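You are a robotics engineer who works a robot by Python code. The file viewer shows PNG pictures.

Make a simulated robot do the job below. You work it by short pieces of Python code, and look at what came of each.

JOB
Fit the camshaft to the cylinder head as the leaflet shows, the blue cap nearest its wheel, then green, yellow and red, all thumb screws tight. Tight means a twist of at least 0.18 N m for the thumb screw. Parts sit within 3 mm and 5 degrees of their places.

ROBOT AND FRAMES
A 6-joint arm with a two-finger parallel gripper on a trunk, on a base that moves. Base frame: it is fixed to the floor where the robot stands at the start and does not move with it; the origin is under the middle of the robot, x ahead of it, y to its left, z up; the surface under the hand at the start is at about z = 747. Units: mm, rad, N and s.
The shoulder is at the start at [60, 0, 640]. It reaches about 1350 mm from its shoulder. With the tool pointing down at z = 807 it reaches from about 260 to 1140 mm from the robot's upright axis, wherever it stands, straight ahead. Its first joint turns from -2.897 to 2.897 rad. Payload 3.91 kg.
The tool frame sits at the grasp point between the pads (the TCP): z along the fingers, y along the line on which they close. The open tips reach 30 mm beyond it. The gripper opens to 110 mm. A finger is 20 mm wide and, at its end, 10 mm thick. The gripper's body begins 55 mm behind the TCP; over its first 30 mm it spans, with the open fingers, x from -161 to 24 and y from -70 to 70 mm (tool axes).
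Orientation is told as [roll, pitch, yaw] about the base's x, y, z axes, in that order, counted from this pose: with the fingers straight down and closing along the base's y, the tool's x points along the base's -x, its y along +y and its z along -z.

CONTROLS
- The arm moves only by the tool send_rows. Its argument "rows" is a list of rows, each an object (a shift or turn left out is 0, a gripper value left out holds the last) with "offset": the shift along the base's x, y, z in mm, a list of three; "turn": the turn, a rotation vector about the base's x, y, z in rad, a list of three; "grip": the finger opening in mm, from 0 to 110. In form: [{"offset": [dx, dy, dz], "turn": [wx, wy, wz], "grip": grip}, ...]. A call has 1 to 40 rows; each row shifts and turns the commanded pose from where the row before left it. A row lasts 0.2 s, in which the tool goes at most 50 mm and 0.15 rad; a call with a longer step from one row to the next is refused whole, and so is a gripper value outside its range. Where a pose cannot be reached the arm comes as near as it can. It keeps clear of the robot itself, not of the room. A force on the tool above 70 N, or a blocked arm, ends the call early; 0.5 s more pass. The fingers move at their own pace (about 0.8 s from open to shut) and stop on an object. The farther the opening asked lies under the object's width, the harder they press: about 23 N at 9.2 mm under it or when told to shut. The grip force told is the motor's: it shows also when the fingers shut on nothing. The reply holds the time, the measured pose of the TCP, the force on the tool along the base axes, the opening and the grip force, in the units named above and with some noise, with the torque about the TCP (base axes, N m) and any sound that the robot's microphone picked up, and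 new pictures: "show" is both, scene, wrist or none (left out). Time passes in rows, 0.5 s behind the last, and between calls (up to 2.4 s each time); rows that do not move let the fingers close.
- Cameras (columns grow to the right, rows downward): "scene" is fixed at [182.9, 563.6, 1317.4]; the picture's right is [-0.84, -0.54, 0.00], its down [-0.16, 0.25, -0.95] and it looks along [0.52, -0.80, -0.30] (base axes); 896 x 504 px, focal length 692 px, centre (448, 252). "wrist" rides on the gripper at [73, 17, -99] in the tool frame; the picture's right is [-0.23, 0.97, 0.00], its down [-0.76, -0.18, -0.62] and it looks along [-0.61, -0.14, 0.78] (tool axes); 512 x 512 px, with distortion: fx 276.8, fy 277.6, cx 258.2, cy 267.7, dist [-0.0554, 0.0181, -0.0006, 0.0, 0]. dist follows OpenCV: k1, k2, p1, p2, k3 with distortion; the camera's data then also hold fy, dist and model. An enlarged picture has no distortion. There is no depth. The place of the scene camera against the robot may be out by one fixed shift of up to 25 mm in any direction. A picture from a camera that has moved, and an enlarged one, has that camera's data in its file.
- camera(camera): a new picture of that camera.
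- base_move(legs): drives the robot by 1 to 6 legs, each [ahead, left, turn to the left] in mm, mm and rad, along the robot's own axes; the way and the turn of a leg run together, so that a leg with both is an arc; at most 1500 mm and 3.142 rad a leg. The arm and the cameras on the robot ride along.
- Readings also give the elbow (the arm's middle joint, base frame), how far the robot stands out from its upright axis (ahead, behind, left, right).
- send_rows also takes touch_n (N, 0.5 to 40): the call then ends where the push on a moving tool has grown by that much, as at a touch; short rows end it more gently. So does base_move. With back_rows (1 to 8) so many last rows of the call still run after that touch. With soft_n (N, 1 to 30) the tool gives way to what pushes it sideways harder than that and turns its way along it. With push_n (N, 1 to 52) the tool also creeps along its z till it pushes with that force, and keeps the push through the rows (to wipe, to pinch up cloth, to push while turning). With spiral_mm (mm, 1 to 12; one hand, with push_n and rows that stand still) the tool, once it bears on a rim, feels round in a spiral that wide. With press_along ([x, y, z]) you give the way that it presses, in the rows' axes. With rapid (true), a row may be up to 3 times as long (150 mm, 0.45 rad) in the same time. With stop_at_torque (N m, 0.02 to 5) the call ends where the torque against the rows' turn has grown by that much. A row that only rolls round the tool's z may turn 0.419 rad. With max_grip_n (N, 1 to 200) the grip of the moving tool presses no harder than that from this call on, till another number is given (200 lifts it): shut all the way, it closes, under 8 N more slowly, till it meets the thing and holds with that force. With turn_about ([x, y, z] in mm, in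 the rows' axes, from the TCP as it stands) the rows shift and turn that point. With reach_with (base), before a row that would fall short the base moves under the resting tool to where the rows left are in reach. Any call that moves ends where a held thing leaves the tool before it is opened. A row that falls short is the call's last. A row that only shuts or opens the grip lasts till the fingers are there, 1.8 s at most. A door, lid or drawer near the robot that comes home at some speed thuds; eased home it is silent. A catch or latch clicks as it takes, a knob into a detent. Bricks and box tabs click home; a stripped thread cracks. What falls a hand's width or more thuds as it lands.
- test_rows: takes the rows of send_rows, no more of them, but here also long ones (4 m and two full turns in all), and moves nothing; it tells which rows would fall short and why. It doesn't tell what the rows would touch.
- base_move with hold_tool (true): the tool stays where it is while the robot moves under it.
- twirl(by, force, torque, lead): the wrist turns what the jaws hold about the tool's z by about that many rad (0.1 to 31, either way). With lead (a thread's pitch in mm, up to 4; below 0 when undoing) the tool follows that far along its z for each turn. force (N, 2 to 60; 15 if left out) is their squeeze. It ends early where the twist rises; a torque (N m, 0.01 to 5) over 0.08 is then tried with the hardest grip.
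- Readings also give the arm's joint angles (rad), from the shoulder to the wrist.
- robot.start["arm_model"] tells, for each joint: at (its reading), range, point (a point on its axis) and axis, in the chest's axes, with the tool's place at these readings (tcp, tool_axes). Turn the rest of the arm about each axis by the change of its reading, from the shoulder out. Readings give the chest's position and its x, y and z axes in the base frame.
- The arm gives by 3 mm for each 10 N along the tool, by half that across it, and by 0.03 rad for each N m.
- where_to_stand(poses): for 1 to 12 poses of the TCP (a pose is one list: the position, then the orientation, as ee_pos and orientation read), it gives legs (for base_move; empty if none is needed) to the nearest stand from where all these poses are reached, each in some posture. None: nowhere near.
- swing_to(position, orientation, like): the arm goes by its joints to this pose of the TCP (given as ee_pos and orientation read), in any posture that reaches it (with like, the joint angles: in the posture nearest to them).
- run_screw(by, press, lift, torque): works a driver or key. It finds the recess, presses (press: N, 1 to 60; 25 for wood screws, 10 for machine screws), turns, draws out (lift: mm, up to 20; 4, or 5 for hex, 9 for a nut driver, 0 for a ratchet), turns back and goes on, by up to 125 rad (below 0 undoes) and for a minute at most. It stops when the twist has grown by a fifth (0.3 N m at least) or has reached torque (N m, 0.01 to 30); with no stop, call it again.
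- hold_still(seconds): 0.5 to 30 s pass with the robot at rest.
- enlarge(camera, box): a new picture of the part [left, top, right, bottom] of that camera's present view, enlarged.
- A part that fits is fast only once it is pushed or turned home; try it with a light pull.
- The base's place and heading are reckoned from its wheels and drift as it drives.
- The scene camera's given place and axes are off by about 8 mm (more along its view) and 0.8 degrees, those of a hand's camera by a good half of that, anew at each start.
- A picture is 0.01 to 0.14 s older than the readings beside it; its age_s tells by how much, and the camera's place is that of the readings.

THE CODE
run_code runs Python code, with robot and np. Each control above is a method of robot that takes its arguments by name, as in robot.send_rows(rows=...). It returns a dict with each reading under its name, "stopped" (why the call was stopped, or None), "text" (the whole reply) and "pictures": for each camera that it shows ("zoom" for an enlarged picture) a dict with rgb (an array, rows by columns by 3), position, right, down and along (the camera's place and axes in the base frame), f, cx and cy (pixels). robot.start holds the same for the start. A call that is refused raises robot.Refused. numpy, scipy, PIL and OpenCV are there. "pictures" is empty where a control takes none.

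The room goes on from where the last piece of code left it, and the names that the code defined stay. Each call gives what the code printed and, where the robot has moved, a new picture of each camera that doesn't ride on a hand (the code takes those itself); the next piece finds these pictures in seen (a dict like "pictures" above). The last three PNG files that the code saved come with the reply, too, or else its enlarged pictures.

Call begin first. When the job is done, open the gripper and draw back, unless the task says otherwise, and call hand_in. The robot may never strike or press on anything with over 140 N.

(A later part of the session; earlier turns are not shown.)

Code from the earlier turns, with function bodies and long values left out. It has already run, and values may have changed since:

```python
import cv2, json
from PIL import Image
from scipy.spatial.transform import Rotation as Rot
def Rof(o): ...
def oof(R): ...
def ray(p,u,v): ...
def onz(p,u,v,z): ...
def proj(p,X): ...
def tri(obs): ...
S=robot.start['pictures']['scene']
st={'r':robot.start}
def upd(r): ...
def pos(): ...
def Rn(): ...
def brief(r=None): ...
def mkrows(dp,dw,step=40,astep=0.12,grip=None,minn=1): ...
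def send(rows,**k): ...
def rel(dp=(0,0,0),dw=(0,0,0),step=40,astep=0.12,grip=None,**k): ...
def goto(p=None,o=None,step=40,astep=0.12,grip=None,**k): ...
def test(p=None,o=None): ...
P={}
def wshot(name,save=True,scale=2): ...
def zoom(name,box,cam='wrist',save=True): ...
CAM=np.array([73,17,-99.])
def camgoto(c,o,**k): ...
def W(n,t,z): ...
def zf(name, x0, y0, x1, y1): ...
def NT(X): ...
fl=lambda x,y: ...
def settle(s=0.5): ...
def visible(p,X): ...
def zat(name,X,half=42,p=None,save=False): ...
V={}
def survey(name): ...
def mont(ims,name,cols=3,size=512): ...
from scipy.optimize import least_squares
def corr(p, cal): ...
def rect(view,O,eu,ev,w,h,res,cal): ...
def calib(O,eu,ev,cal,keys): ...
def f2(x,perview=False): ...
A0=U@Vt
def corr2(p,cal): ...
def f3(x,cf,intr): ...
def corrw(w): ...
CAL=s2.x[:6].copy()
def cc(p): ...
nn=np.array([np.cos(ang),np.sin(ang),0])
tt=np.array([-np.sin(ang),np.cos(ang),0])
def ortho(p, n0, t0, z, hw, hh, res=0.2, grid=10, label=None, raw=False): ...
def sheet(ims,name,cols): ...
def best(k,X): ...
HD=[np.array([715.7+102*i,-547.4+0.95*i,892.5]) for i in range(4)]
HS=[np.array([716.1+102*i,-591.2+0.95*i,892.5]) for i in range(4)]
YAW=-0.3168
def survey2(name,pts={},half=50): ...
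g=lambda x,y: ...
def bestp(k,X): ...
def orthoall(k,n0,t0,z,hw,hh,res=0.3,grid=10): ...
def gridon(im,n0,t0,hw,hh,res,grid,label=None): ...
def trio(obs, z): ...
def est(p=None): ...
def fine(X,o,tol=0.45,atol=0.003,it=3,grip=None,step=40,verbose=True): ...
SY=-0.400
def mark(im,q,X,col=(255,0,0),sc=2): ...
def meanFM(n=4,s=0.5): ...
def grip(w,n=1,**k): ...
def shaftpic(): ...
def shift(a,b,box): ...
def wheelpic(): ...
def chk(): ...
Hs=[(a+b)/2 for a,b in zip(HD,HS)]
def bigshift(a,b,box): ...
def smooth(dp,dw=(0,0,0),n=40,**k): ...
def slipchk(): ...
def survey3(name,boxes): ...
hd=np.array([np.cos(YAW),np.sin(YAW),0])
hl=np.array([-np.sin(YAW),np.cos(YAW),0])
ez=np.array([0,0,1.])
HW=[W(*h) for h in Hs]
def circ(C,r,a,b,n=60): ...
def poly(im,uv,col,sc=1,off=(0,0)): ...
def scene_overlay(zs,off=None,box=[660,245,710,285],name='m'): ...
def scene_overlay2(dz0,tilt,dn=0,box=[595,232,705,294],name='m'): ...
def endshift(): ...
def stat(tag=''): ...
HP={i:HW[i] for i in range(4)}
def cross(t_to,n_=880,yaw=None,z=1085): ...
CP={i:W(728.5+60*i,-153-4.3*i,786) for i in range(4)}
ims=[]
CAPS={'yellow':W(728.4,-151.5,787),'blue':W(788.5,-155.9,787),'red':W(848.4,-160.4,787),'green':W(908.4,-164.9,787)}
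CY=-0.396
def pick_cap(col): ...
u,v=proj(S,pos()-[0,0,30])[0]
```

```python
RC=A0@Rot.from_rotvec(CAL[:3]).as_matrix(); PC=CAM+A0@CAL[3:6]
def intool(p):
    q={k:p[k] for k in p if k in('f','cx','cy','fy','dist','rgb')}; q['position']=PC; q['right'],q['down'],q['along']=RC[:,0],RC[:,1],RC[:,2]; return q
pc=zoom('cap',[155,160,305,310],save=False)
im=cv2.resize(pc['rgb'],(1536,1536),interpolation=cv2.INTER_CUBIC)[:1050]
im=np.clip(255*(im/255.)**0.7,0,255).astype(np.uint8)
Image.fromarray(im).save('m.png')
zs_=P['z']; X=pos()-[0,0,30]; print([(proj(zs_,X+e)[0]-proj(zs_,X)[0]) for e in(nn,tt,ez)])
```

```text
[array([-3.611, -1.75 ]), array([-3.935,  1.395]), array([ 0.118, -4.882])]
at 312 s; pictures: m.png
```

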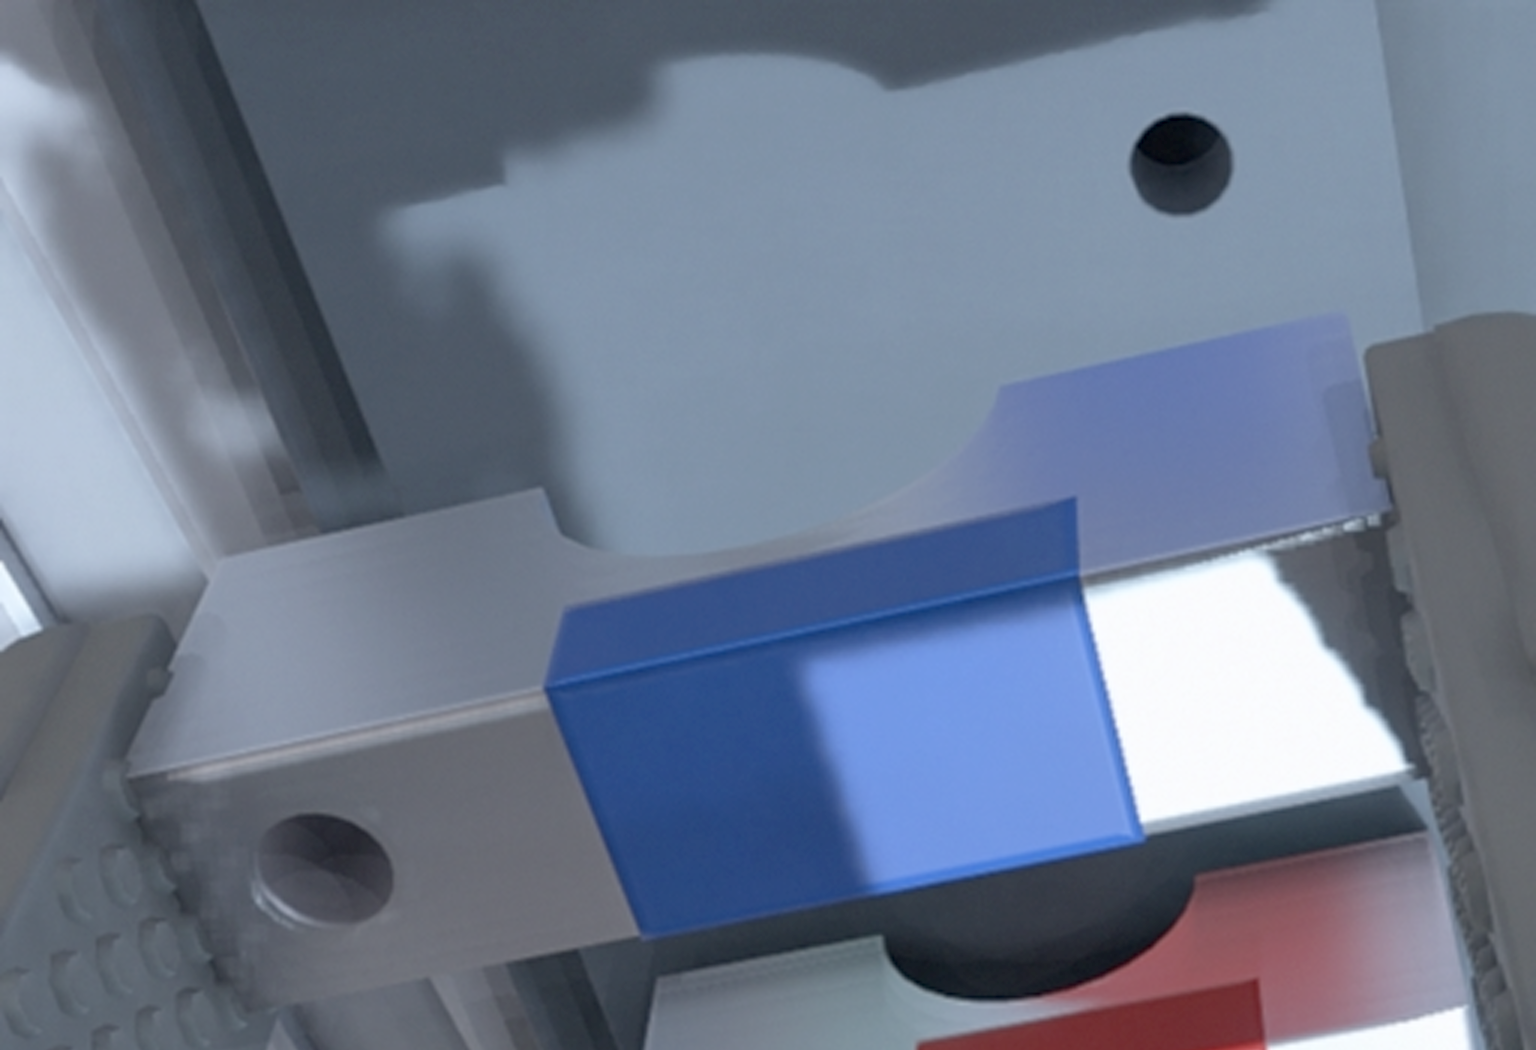

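```python
obs=np.array([(130,776),(220,557),(1346,312),(1393,510),(542,488),(1002,386),(546,687),(1079,574),(644,939),(1143,840),(567,607),(1076,497),(324,870)],float)/3-1/3
def capmodel(s):
    hw,H,bo,b0,b1,bw,bh,hv=s
    return np.array([(hw,-30,0),(hw,-30,H),(hw,30,H),(hw,30,0),(hw,-bo,H),(hw,bo,H),(bw,b0,-.2),(bw,b1,-.2),(-bw,b0,-.2),(-bw,b1,-.2),(bw,b0,bh),(bw,b1,bh),(0,hv,0)])
q=intool(pc)
def fr(x):
    X=capmodel(x[6:])@Rot.from_rotvec(x[3:6]).as_matrix().T+x[:3]
    return np.r_[(proj(q,X)-obs).ravel(),(x[7]-22)*3,(x[11]-x[6]-0.2)*10]
s=least_squares(fr,np.r_[0,0,18,0,0,0,7,22,12.8,-8.8,16.5,7.2,7.5,-22.4]); print(s.x,s.fun.round(1))
CAPS_S=s.x[6:].copy(); xb=s.x[:6].copy()
print('hole in holder',NT(onz(cc(pc),1181/3,164/3,765)))
```

```text
[ -0.495   0.976  18.814   0.016   0.006   0.007   7.098  21.719  12.333  -9.321  15.72    7.293   7.365 -23.083] [-0.9  0.2  1.1 -0.  -0.9 -0.   0.6  0.1  0.  -0.3  0.1  0.2  0.3 -0.2  0.3  0.2  0.1 -0.1  0.2 -0.1 -0.5 -0.3 -0.4  0.2  0.   0.2 -0.8 -0. ]
hole in holder [ 790.698 -133.706  765.   ]
at 312 s; pictures: none, as the robot has not moved
```

```python
def cap_target(i,xb,h,dn=0,dt=0):
    R=Rof([0,0,YAW]); b=np.array([xb[0],xb[1],xb[2]+22.0])+np.cross([0,xb[4],0],[0,0,22])
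    return HW[i]+hd*dn+hl*dt+ez*h-R@b,R
def hoverview(i,name):
    settle(); p=wshot(name,save=False); q=cc(p)
    V[name]={'raw':p,'tiles':[zoom('_t',[130,110,330,310],save=False)],'holes':{}}
    for k,X in(('d',W(*HD[i])),('s',W(*HS[i]))): V[name]['holes'][k]=zat('_t',X,45,q)
    T,Re=est(p); print(name,NT(T),oof(Re))
    return T,Re
def showhover(i,name,xb,T,Re,out='m'):
    n0,t0=Hs[i][:2]; res=0.08; hw,hh=22,40
    im=orthoall(name,n0,t0,892.6,hw,hh,res=res,grid=5)
    Rc=Re@Rot.from_rotvec([0,xb[4],xb[5]]).as_matrix(); o=T+Re@xb[:3]
    px=lambda X:np.c_[(NT(X)[:,0]-n0+hw)/res-.5,(t0+hh-NT(X)[:,1])/res-.5]
    for v in(22,-22):
        c=o+Rc@np.array([0,v,22.]); poly(im,px(circ(c,2.6,hd,hl)),(0,255,0)); print('cap pt',v,NT(c))
    poly(im,px(np.array([o+Rc@np.array([u,v,22.]) for u,v in((7,30),(7,-30),(-7,-30),(-7,30),(7,30))])),(0,255,0))
    return im
cross(-566,940,YAW)
X,R=cap_target(3,xb,24); goto(X+[0,0,40],R); fine(X,R,it=2)
T,Re=hoverview(3,'b1'); im=showhover(3,'b1',xb,T,Re)
sheet([im,cv2.resize(V['b1']['tiles'][0]['rgb'],(1000,1000),interpolation=cv2.INTER_CUBIC)[:,200:750]],'m',2)
```

```text
fine it 2 at [1021.684 -567.955  956.934] err [ 0.149 -0.526 -0.38 ] rot err [ 2.36  -7.762  2.175] F [0.01, 0.3, -0.23] M [0.01, -0.02, 0.0]
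b1 [1021.7   -568.002  956.934] [ 0.005 -0.007 -0.315]
cap pt 22 [1022.235 -544.829  916.231]
cap pt -22 [1022.429 -588.828  916.025]
at 322 s; pictures: scene, m.png
```

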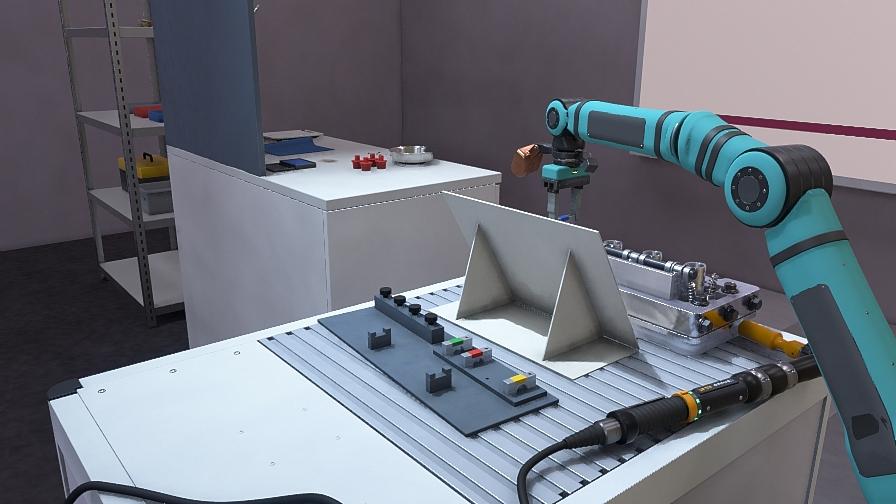

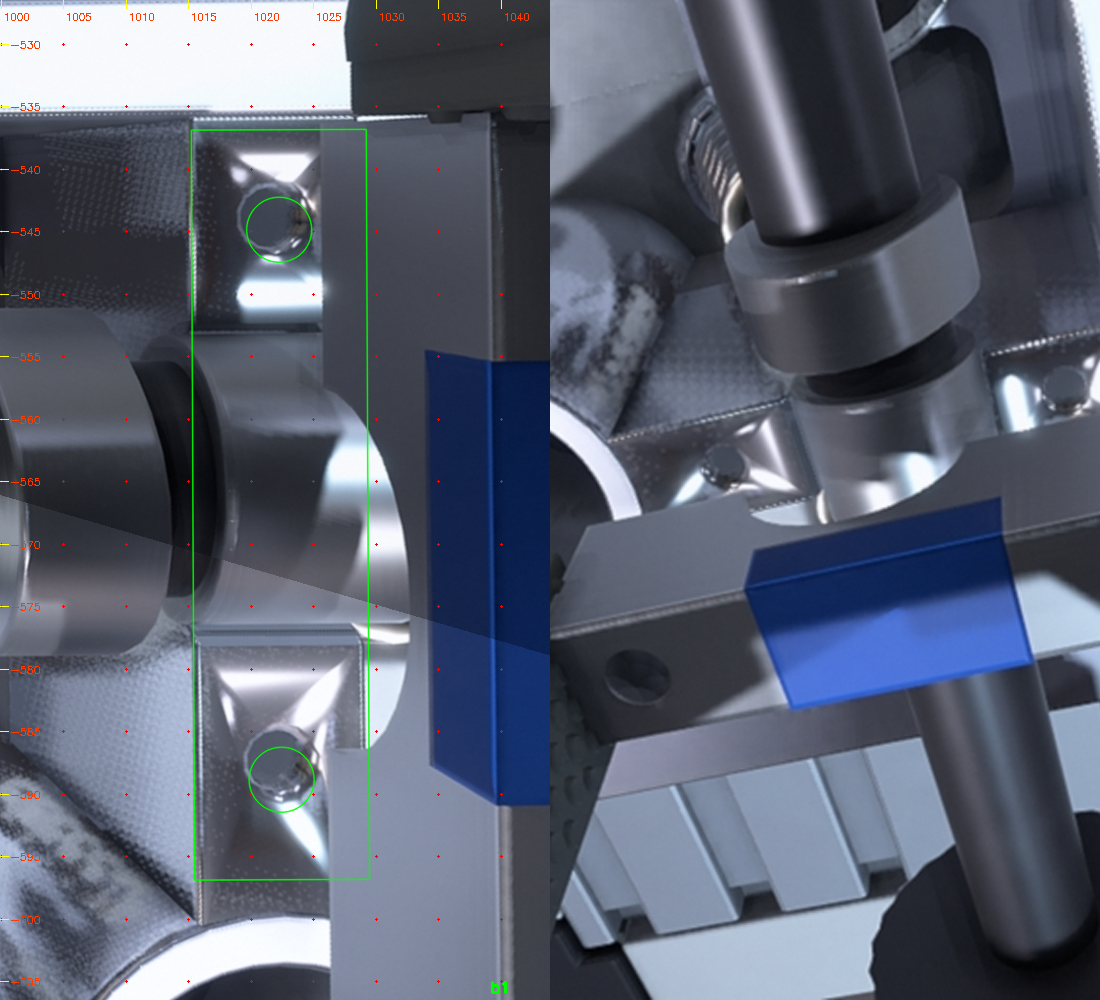

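```python
rel(W(-0.45,1.1,-15.5),0.005*tt,step=4)
T,Re=hoverview(3,'b2'); im=showhover(3,'b2',xb,T,Re)
sheet([im,cv2.resize(V['b2']['tiles'][0]['rgb'],(1000,1000),interpolation=cv2.INTER_CUBIC)[:,200:750]],'m',2)
```

```text
b2 [1021.461 -566.572  942.614] [-0.002  0.001 -0.314]
cap pt 22 [1021.675 -543.683  901.748]
cap pt -22 [1021.895 -587.683  901.847]
at 324 s; pictures: scene, m.png
```

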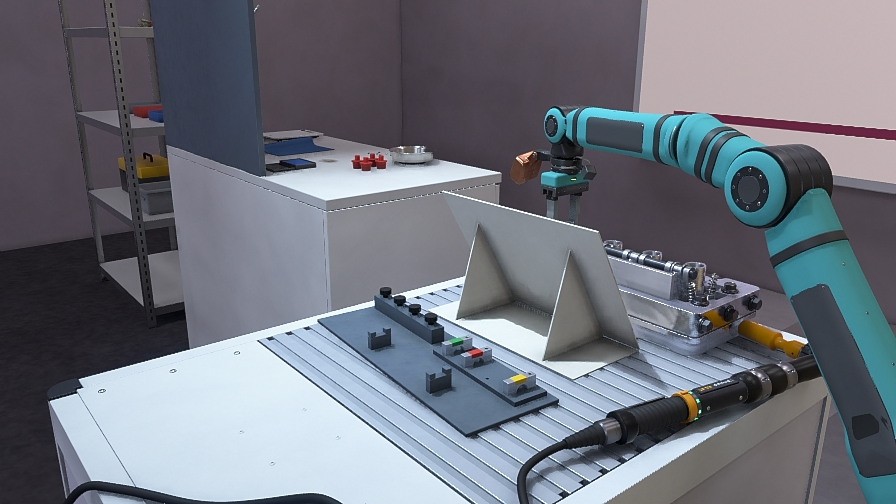

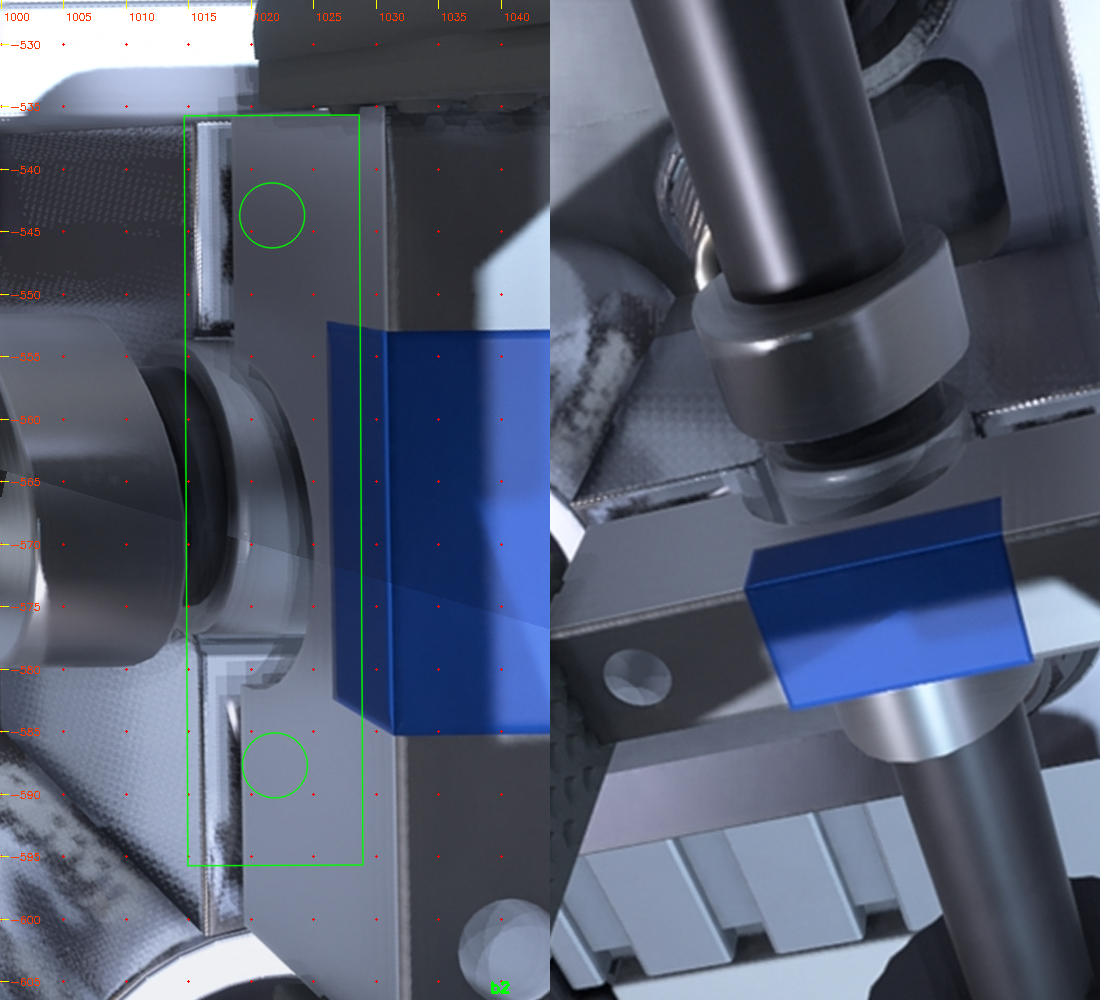

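```python
def down_touch(d,n=3,lat=(0,0,0),step=0.8):
    rows=[]
    if np.any(lat): rows+=[{'offset':(np.array(lat)*0.5-ez*0.4).tolist()}]*2
    rows+=[{'offset':[0,0,-step]}]*int(np.ceil(d/step))
    r=upd(robot.send_rows(rows=rows[:40],touch_n=n)); F,Mo=meanFM(2); T,Re=est()
    print('touch:',r['stopped'],'T',NT(T),oof(Re),'F',NT(F),'M',NT(Mo)); return T,Re,F,Mo
T,Re,F,Mo=down_touch(12,3,W(0.4,-0.65,0))
T,Re=hoverview(3,'b3'); im=showhover(3,'b3',xb,T,Re)
sheet([im,cv2.resize(V['b3']['tiles'][0]['rgb'],(1000,1000),interpolation=cv2.INTER_CUBIC)[:,200:750]],'m',2)
```

```text
touch: stopped in row 15: the force on the tool changed by as much as was asked; the commanded pose now lies on the row's line, as far along as the tool got T [1022.559 -566.01   932.015] [ 0.002  0.    -0.315] F [ 1.221  3.131 -1.01 ] M [ 0.125 -0.074 -0.03 ]
b3 [1022.557 -566.004  932.115] [ 0.002  0.    -0.315]
cap pt 22 [1022.818 -542.935  891.351]
cap pt -22 [1022.988 -586.935  891.256]
at 329 s; pictures: scene, m.png
```

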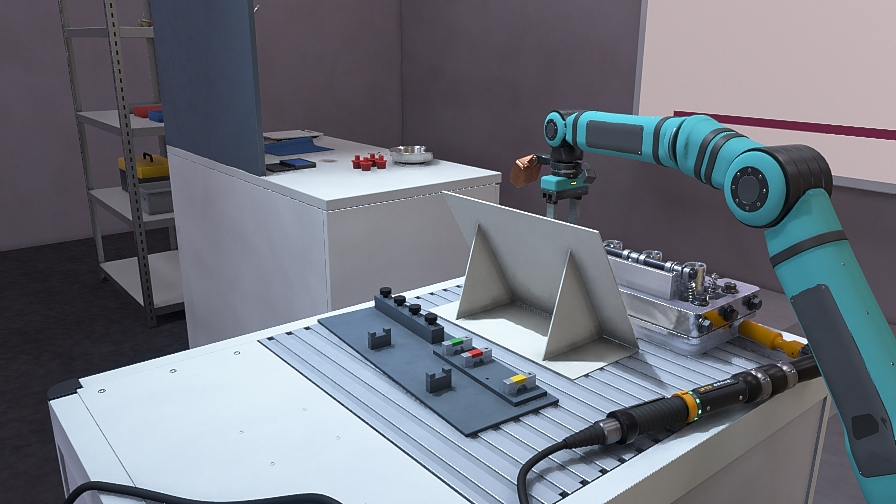

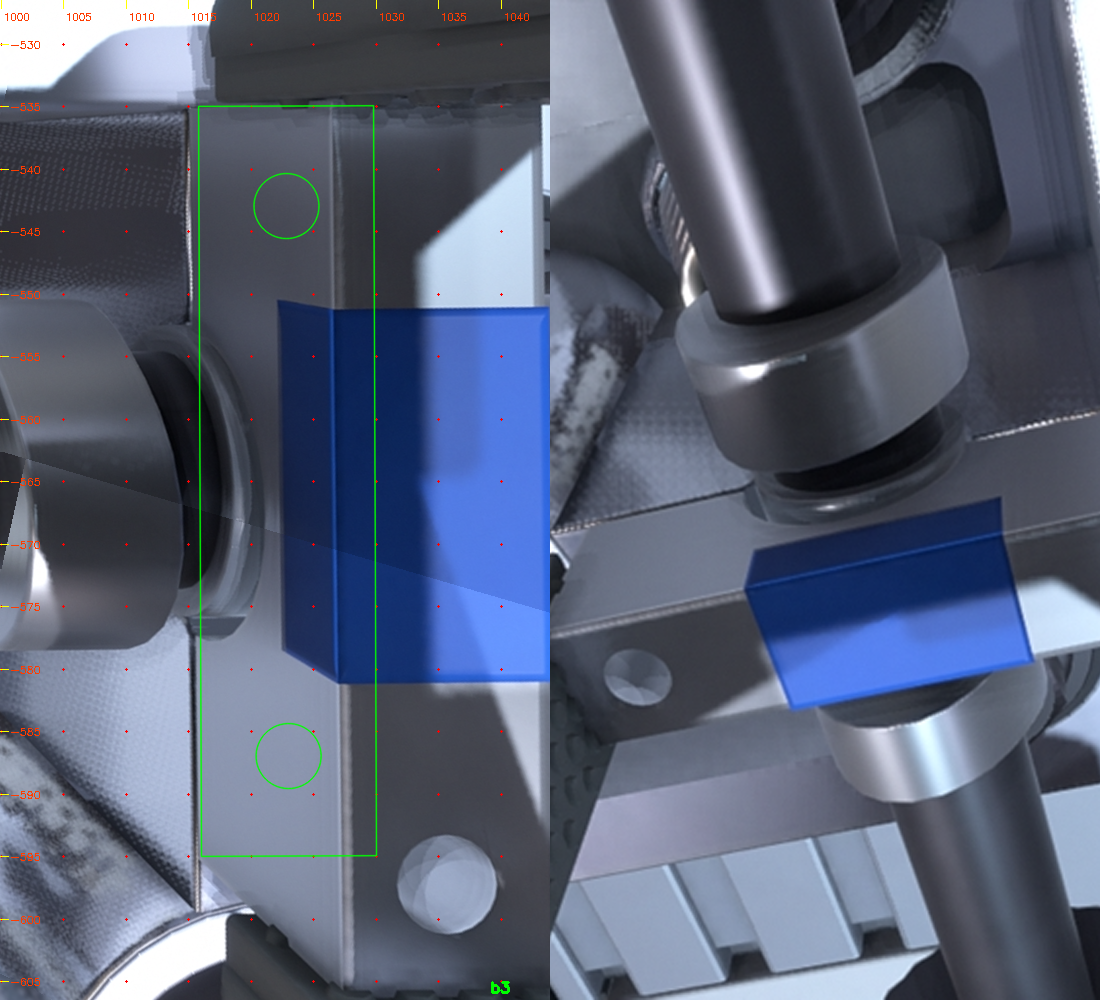

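```python
def press_release(i,name):
    rel([0,0,-3],step=0.8); F,Mo=meanFM(2); print('press',NT(est()[0]),NT(F),NT(Mo))
    rel([0,0,1.5],step=0.8); F,Mo=meanFM(1); print('ease',NT(est()[0]),NT(F),NT(Mo))
    grip(72,1); rel([0,0,40],step=8)
    goto(HW[i]+hd*58-hl*48+ez*85,[0,0,YAW],grip=110); survey2(name,{i:HW[i]+ez*22,'s':W(*HS[i])+ez*22},62)
    V[name]['holes']['z']=zat('_t',W(*HS[i])+ez*22,22,cc(V[name]['raw']))
    sheet([orthoall(name,*Hs[i][:2],914.5,22,40,res=0.08,grid=5),orthoall(name,*Hs[i][:2],892.6,22,40,res=0.08,grid=5)],'m',2)
press_release(3,'b4')
```

```text
press [1022.231 -566.792  931.696] [3.042 4.487 2.54 ] [ 0.099 -0.104 -0.065]
ease [1022.162 -566.996  931.837] [ 3.91   1.703 -0.22 ] [ 0.023 -0.13  -0.06 ]
b4 [1082.572 -615.678  976.9  ] [-0.003, 0.007, -0.315] [3, 's']
at 337 s; pictures: scene, m.png
```

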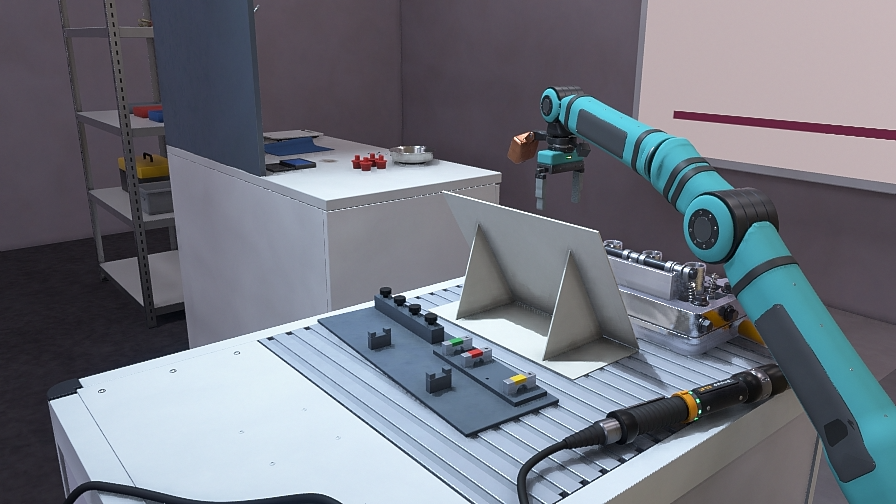

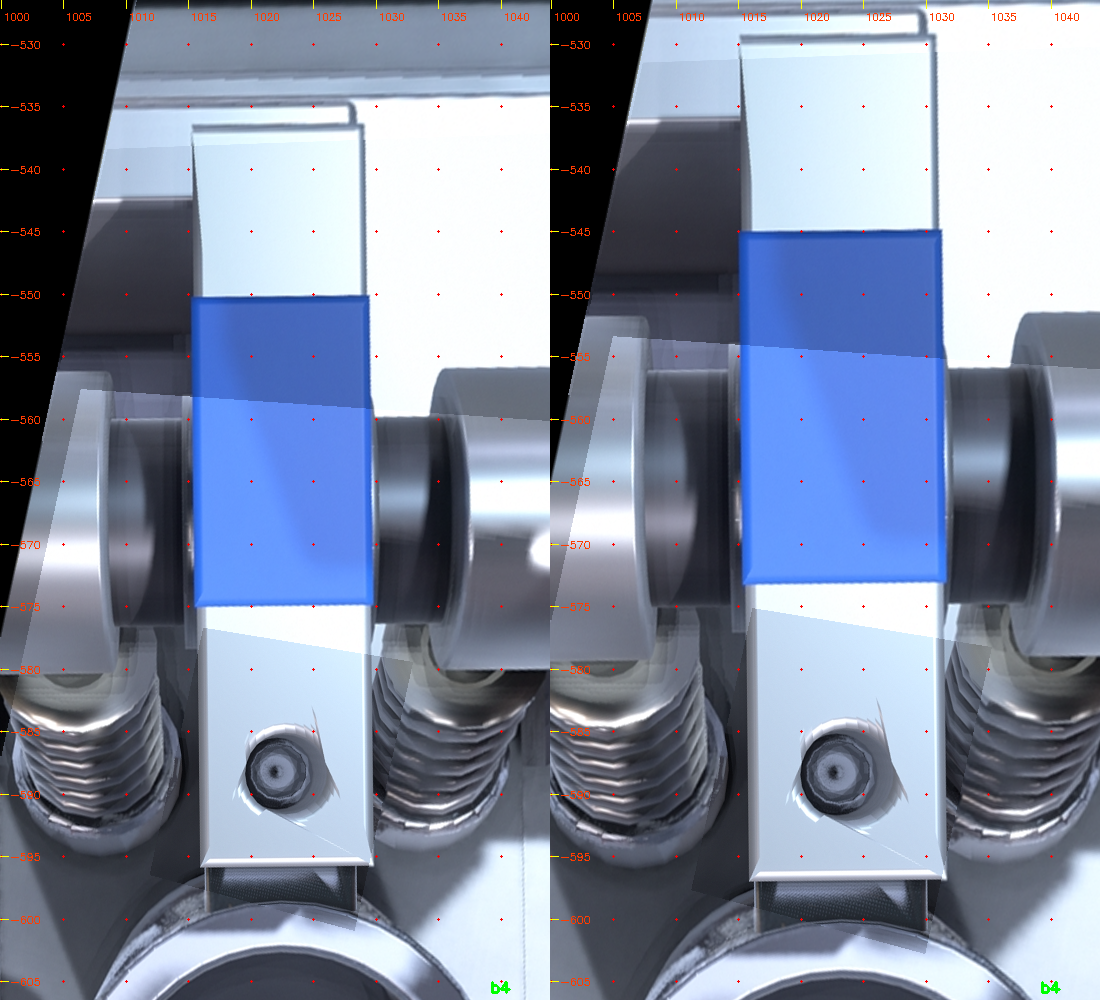

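```python
from scipy.ndimage import map_coordinates, gaussian_filter
def fitcap(p,x0,show=None):
    q=intool(p); im=p['rgb'].astype(float); ch=im/(im.sum(2,keepdims=True)+30); ch=np.stack([gaussian_filter(ch[...,k],0.8) for k in range(3)],2)
    Mo_=capmodel(CAPS_S); order=[6,10,11,7,9,8]
    def verts(x): return proj(q,Mo_[order]@Rot.from_rotvec(x[3:6]).as_matrix().T+x[:3])
    x=np.array(x0,float)
    for rng in(22,10,5):
        vs=verts(x); c=vs.mean(0); col=np.array([ch[int(c[1])-3:int(c[1])+4,int(c[0])-3:int(c[0])+4,k].mean() for k in range(3)]); col-=col.mean(); col/=np.linalg.norm(col)
        g=ch@col; pts=[]
        for e in range(6):
            a,b=vs[e],vs[(e+1)%6]; d=(b-a)/np.linalg.norm(b-a); nr=np.array([d[1],-d[0]]); nr*=np.sign(nr@((a+b)/2-c))
            for f in np.linspace(.2,.8,max(3,int(np.linalg.norm(b-a)/8))):
                s_=np.arange(-rng,rng+.01,.25); P_=a+f*(b-a)+s_[:,None]*nr
                v=map_coordinates(g,[P_[:,1],P_[:,0]],order=1); gr=-np.gradient(v); pts.append((e,P_[gr.argmax()]))
        def fr(y):
            vs=verts(y); out=[]
            for e,pt in pts:
                a,b=vs[e],vs[(e+1)%6]; d=(b-a)/np.linalg.norm(b-a); out.append(d[0]*(pt-a)[1]-d[1]*(pt-a)[0])
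            return np.r_[out,(y[3]-xb[3])*300,(y[4]-xb[4])*30]
        s=least_squares(fr,x,loss='soft_l1',f_scale=0.5); x=s.x
    print('capfit',x,'med res',np.median(np.abs(s.fun)).round(2))
    if show:
        im=cv2.resize(p['rgb'],(1024,1024),interpolation=cv2.INTER_CUBIC)
        uv=proj(q,Mo_@Rot.from_rotvec(x[3:6]).as_matrix().T+x[:3])
        for u,v in uv: cv2.circle(im,(int(u*2+1),int(v*2+1)),3,(255,0,255),-1)
        Image.fromarray(im[:760]).save(show+'.png')
    return x
fitcap(pc,xb+[0.8,0,0.5,0,0,0])
cross(-165,900,CY); pick_cap('green')
pcg=zoom('cap',[155,160,305,310],save=False); xg=fitcap(pcg,xb,'m')
```

```text
capfit [-0.387  0.976 18.287  0.014  0.004  0.01 ] med res 0.25
fine it 1 at [ 907.693 -164.068  831.285] err [-0.707  0.832 -0.715] rot err [-2.563  3.298  0.613] F [0.32, -0.15, -0.06] M [0.0, 0.01, -0.02]
fine it 2 at [ 908.203 -164.743  803.712] err [-0.197  0.157 -1.288] rot err [ 1.054 -3.299 -0.48 ] F [0.01, 0.11, 0.27] M [0.02, 0.0, 0.01]
closed [ 908.578 -164.857  804.023] [ 0.004  0.    -0.397] [-0.099 -0.424  0.085] [ 0.025 -0.013  0.015] 58.9
lift [ 908.583 -164.228  808.1  ] [ 0.051  0.007 -0.25 ] [0.054 0.029 0.03 ]
lift [ 908.84  -164.986  812.9  ] [ 0.019  0.038 -0.36 ] [ 0.    -0.032 -0.01 ]
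lift [ 908.841 -165.302  817.3  ] [ 0.055 -0.256 -0.22 ] [ 0.032  0.    -0.04 ]
up [ 909.377 -165.015  847.1  ] [ 0.109  0.1   -0.36 ] [-0.002 -0.011 -0.01 ] 58.9
capfit [-0.477  0.956 17.153  0.015  0.009  0.014] med res 0.27
at 360 s; pictures: scene, m.png
```

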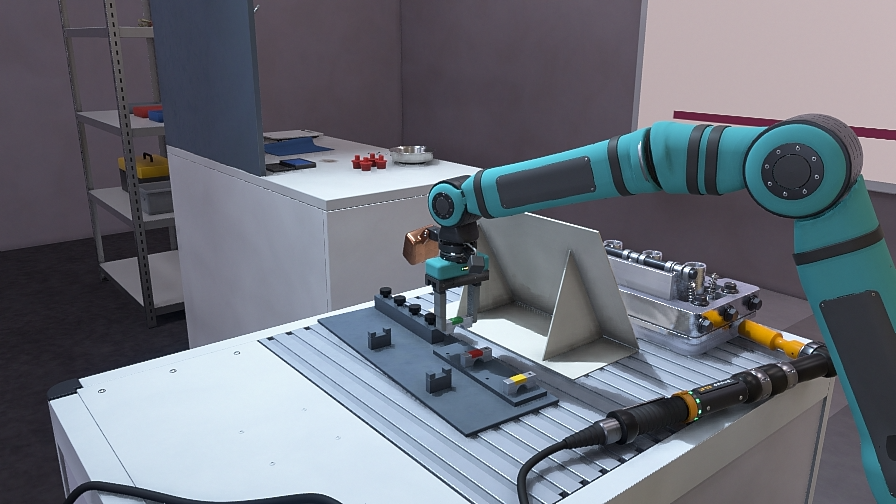

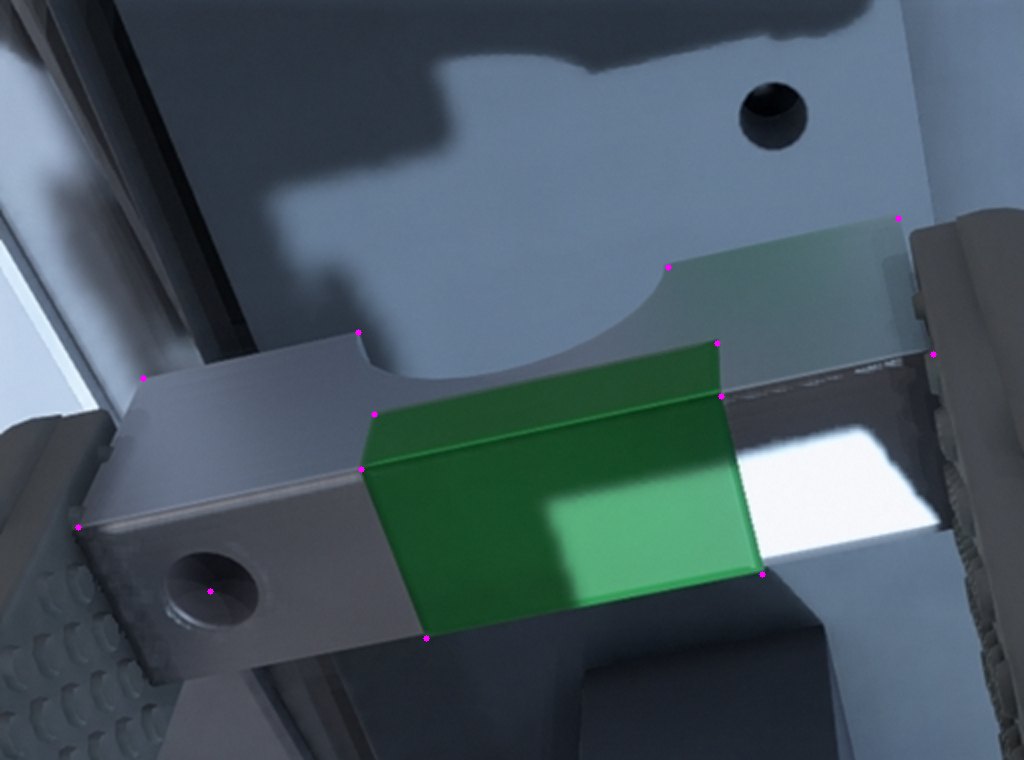

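```python
def hover2(i,x,pre):
    cross(-567,min(940,Hs[i][0]),YAW)
    X,R=cap_target(i,x,24); goto(X+[0,0,40],R); fine(X,R,it=1)
    T,Re=hoverview(i,pre+'1'); a=showhover(i,pre+'1',x,T,Re)
    X,R=cap_target(i,x,9.0); rel(X-T,Rot.from_matrix(R@Re.T).as_rotvec(),step=4)
    T,Re=hoverview(i,pre+'2'); b=showhover(i,pre+'2',x,T,Re)
    sheet([a,b],'m',2)
hover2(2,xg,'gr')
```

```text
fine it 1 at [ 918.865 -568.451  956.094] err [-0.771 -0.092  0.441] rot err [-2.278 -5.426  3.126] F [-0.19, -0.22, 0.01] M [-0.01, 0.0, -0.03]
gr1 [ 918.865 -568.451  956.094] [-0.    -0.006 -0.314]
cap pt 22 [ 919.39  -545.506  916.933]
cap pt -22 [ 919.321 -589.506  916.954]
gr2 [ 920.129 -568.435  939.932] [-0.007  0.001 -0.314]
cap pt 22 [ 920.394 -545.748  900.618]
cap pt -22 [ 920.299 -589.747  900.928]
at 371 s; pictures: scene, m.png
```

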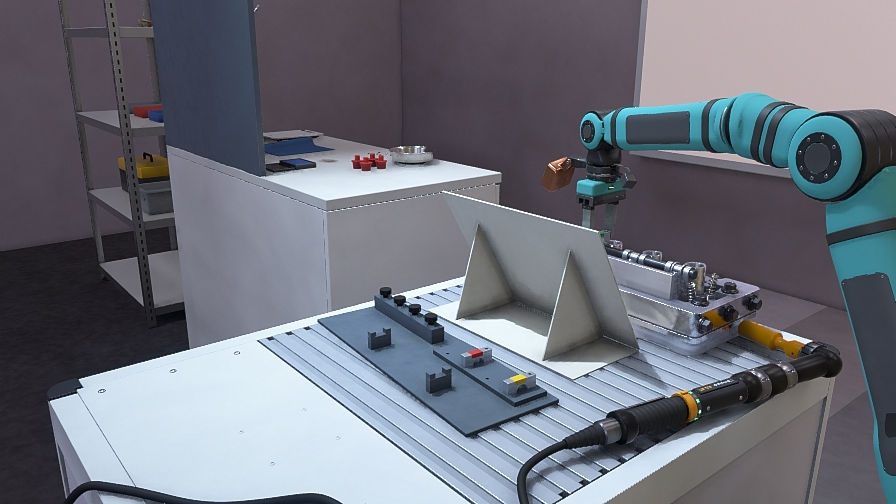

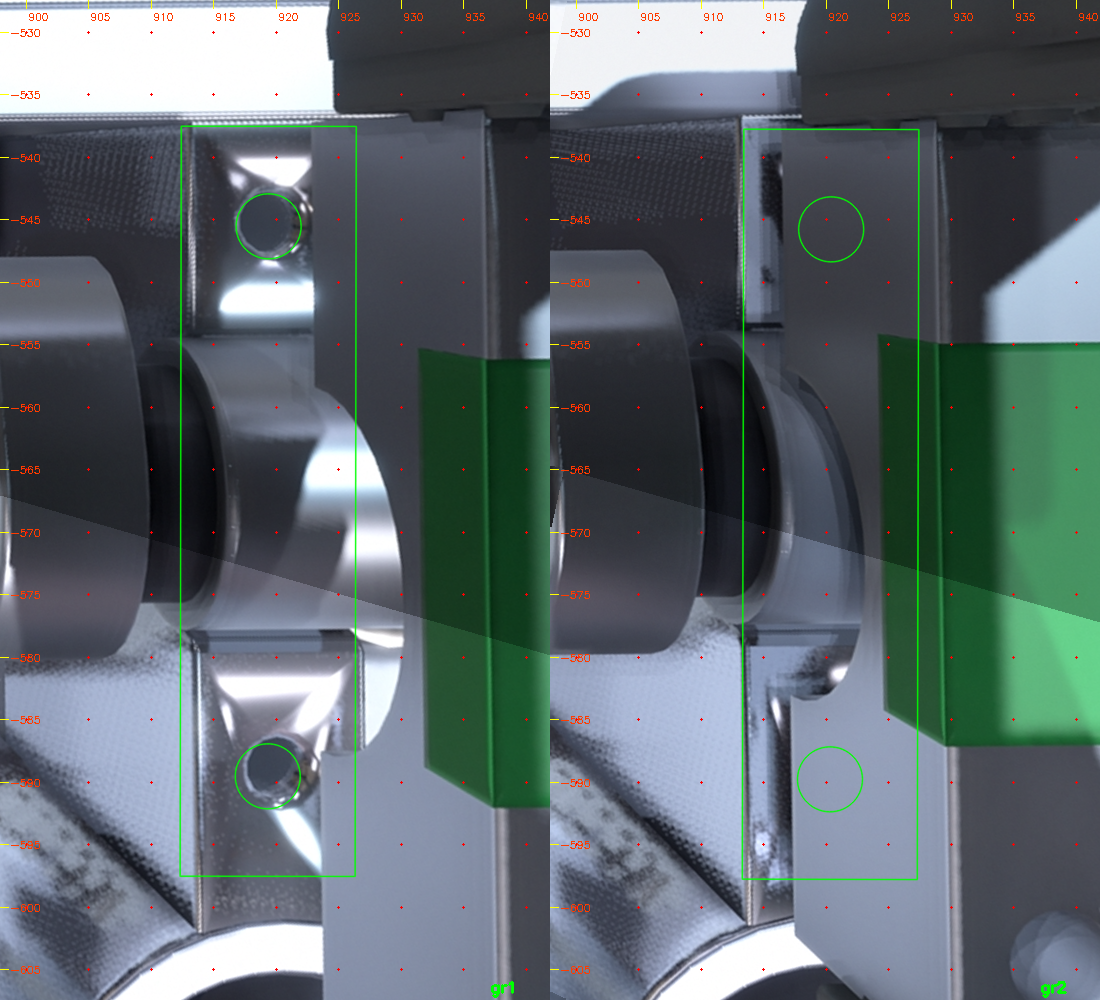

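```python
T,Re,F,Mo=down_touch(12,3,W(-0.6,0.7,0))
T,Re=hoverview(2,'gr3'); im=showhover(2,'gr3',xg,T,Re)
sheet([im,cv2.resize(V['gr3']['tiles'][0]['rgb'],(1000,1000),interpolation=cv2.INTER_CUBIC)[:,200:750]],'m',2)
```

```text
touch: stopped in row 8: the force on the tool changed by as much as was asked; the commanded pose now lies on the row's line, as far along as the tool got T [ 920.992 -566.63   936.278] [-0.007 -0.002 -0.317] F [ 2.387  0.855 -0.89 ] M [ 0.018 -0.115 -0.05 ]
gr3 [ 920.955 -566.656  936.29 ] [-0.008 -0.003 -0.316]
cap pt 22 [ 921.429 -543.993  896.965]
cap pt -22 [ 921.254 -587.991  897.3  ]
at 375 s; pictures: scene, m.png
```

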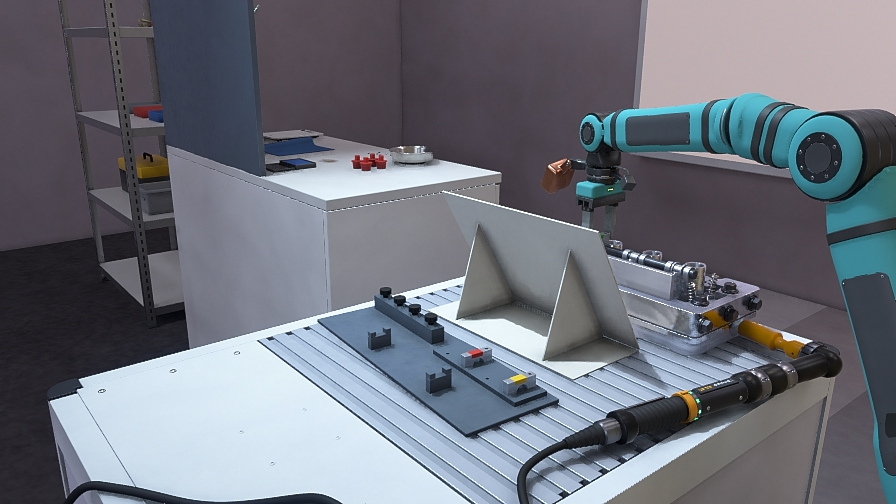

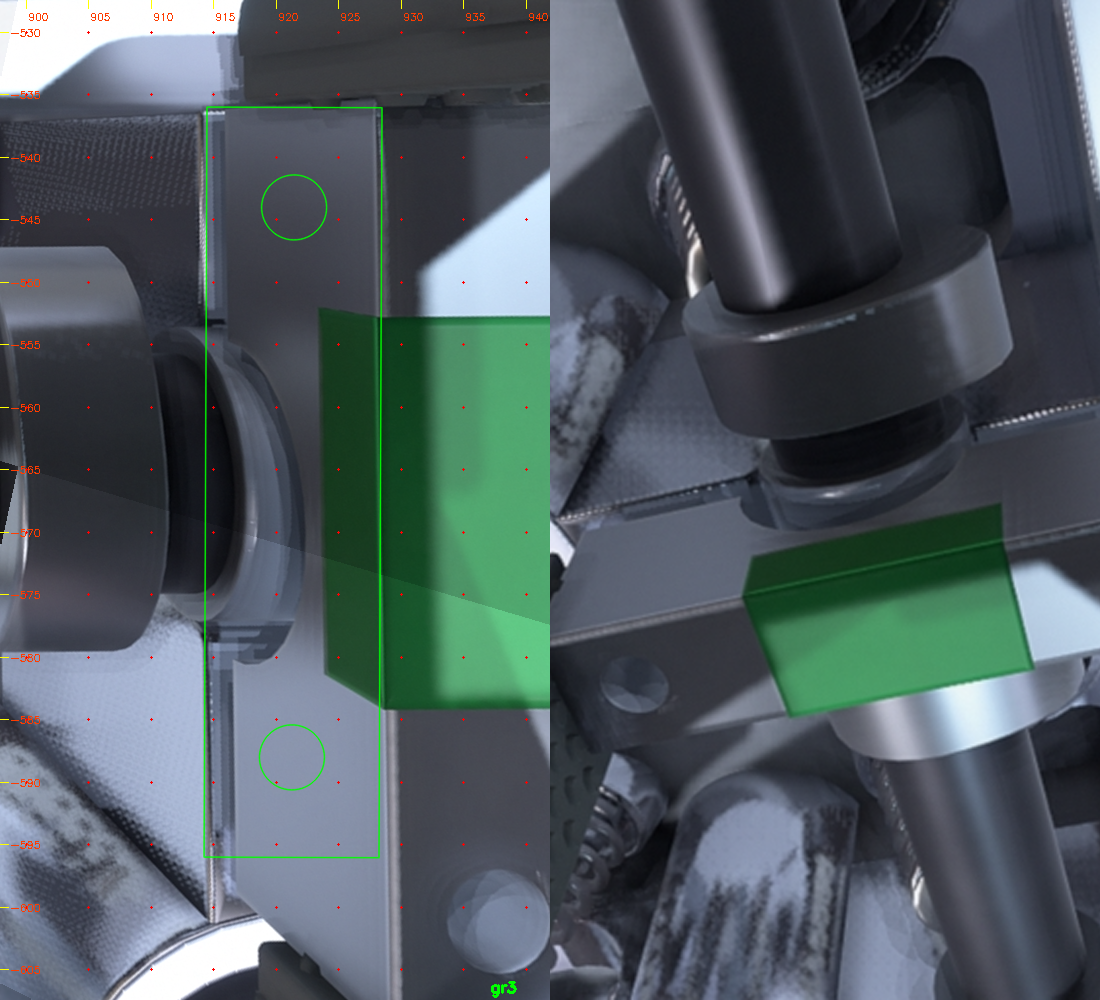

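```python
r=upd(robot.send_rows(rows=[{'offset':[0,0,0]}]*10,push_n=8,spiral_mm=2)); print(r['stopped']); print(r['text'][:600])
F,Mo=meanFM(2); print(NT(F),NT(Mo))
T,Re=hoverview(2,'gr4'); im=showhover(2,'gr4',xg,T,Re)
sheet([im,cv2.resize(V['gr4']['tiles'][0]['rgb'],(1000,1000),interpolation=cv2.INTER_CUBIC)[:,200:750]],'m',2)
```

```text
None
clock: 392.2
ee_pos: [693.1, -833.2, 930.0]
orientation: [-0.005, 0.011, -0.222]
wrist_force: [-0.4, -2.0, 6.1]
mean force: [0.57, -0.53, 6.29]
moment: [0.06, 0.03, -0.03]
grip_width: 58.9
grasp_force: 23.5
joint angles: [0.579, 0.38, 0.0, 1.337, -0.007, 1.431, -0.358]
elbow: [233.0, -530.2, 1170.0]
joints allow a turn about the tool's z of: [3.316, -2.618]
the tool went since the first touch: [2.6, -0.2, -0.4]
robot x, y, heading: [-47.1, -385.3, 0.002]
stands out: [905.0, 305.0, 305.0, 525.0]
chest position: [15.3, -386.3, 639.8]
chest axes: [[1.0, -0.0012, -0.0038], [0.0012, 1.0, 0.0021], [
[-0.171 -3.003  6.385] [-0.01   0.107  0.   ]
gr4 [ 922.641 -566.965  929.262] [-0.004  0.011 -0.22 ]
cap pt 22 [ 920.374 -544.276  890.014]
cap pt -22 [ 924.411 -588.09   890.197]
at 394 s; pictures: scene, m.png
```

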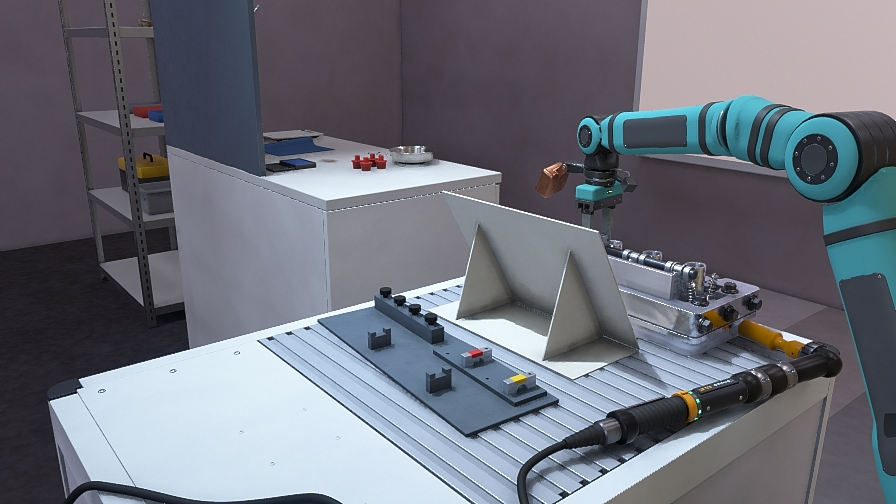

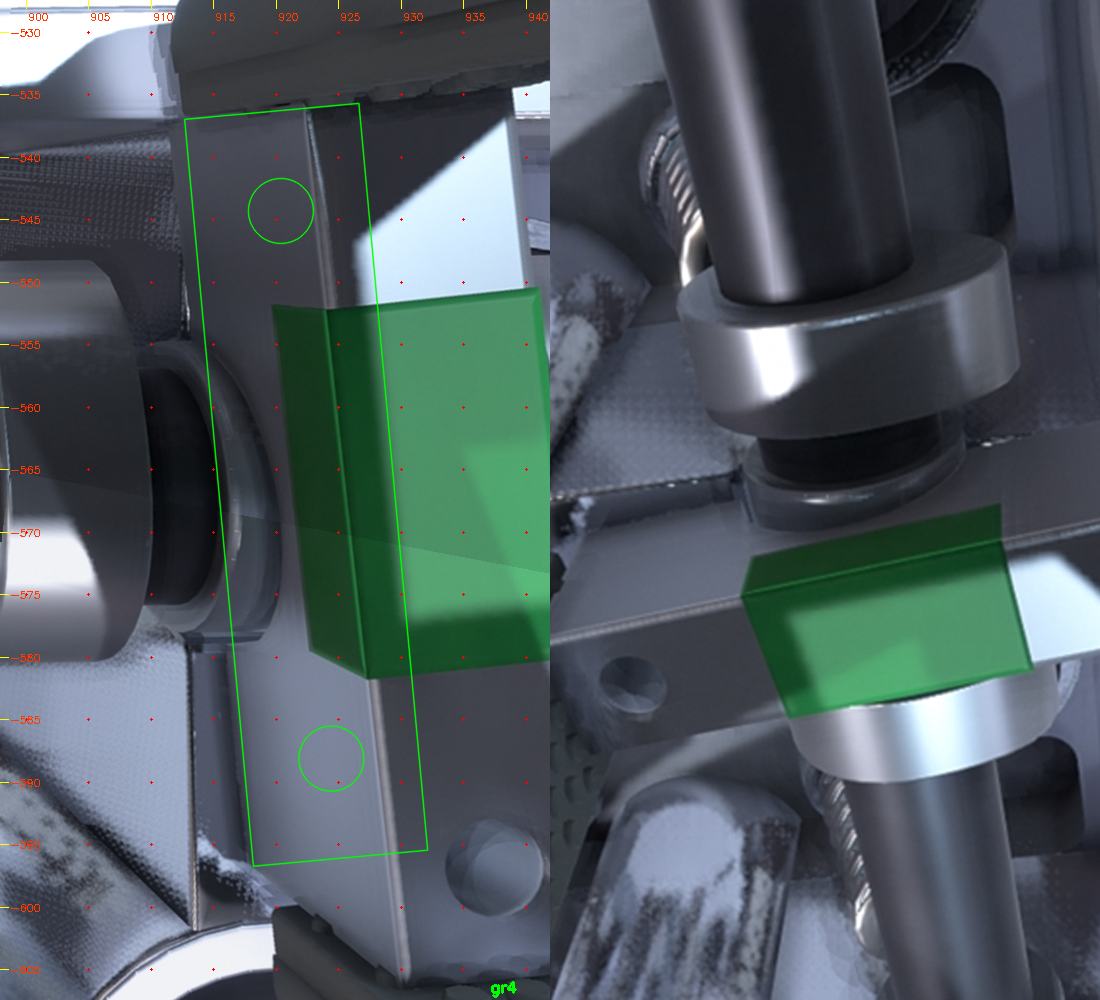

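```python
rel([0,0,1.8],step=0.8); F,Mo=meanFM(1); print(NT(F),NT(Mo))
T,Re=est(); dw=T+Re@np.array([xg[0],xg[1]+22,xg[2]+22])-T
rel([0,0,0],np.array([0,0,-0.088])-0.008*tt,astep=0.012,turn_about=dw.tolist()); F,Mo=meanFM(2); print(NT(F),NT(Mo))
T,Re=hoverview(2,'gr5'); im=showhover(2,'gr5',xg,T,Re)
sheet([im,cv2.resize(V['gr5']['tiles'][0]['rgb'],(1000,1000),interpolation=cv2.INTER_CUBIC)[:,200:750]],'m',2)
```

```text
[-1.214 -4.275  2.31 ] [-0.101  0.05   0.03 ]
[-0.014 -3.61   3.99 ] [-0.043  0.017 -0.005]
gr5 [ 920.09  -567.337  930.513] [-0.004  0.006 -0.328]
cap pt 22 [ 920.498 -544.552  891.257]
cap pt -22 [ 919.781 -588.545  891.454]
at 398 s; pictures: scene, m.png
```

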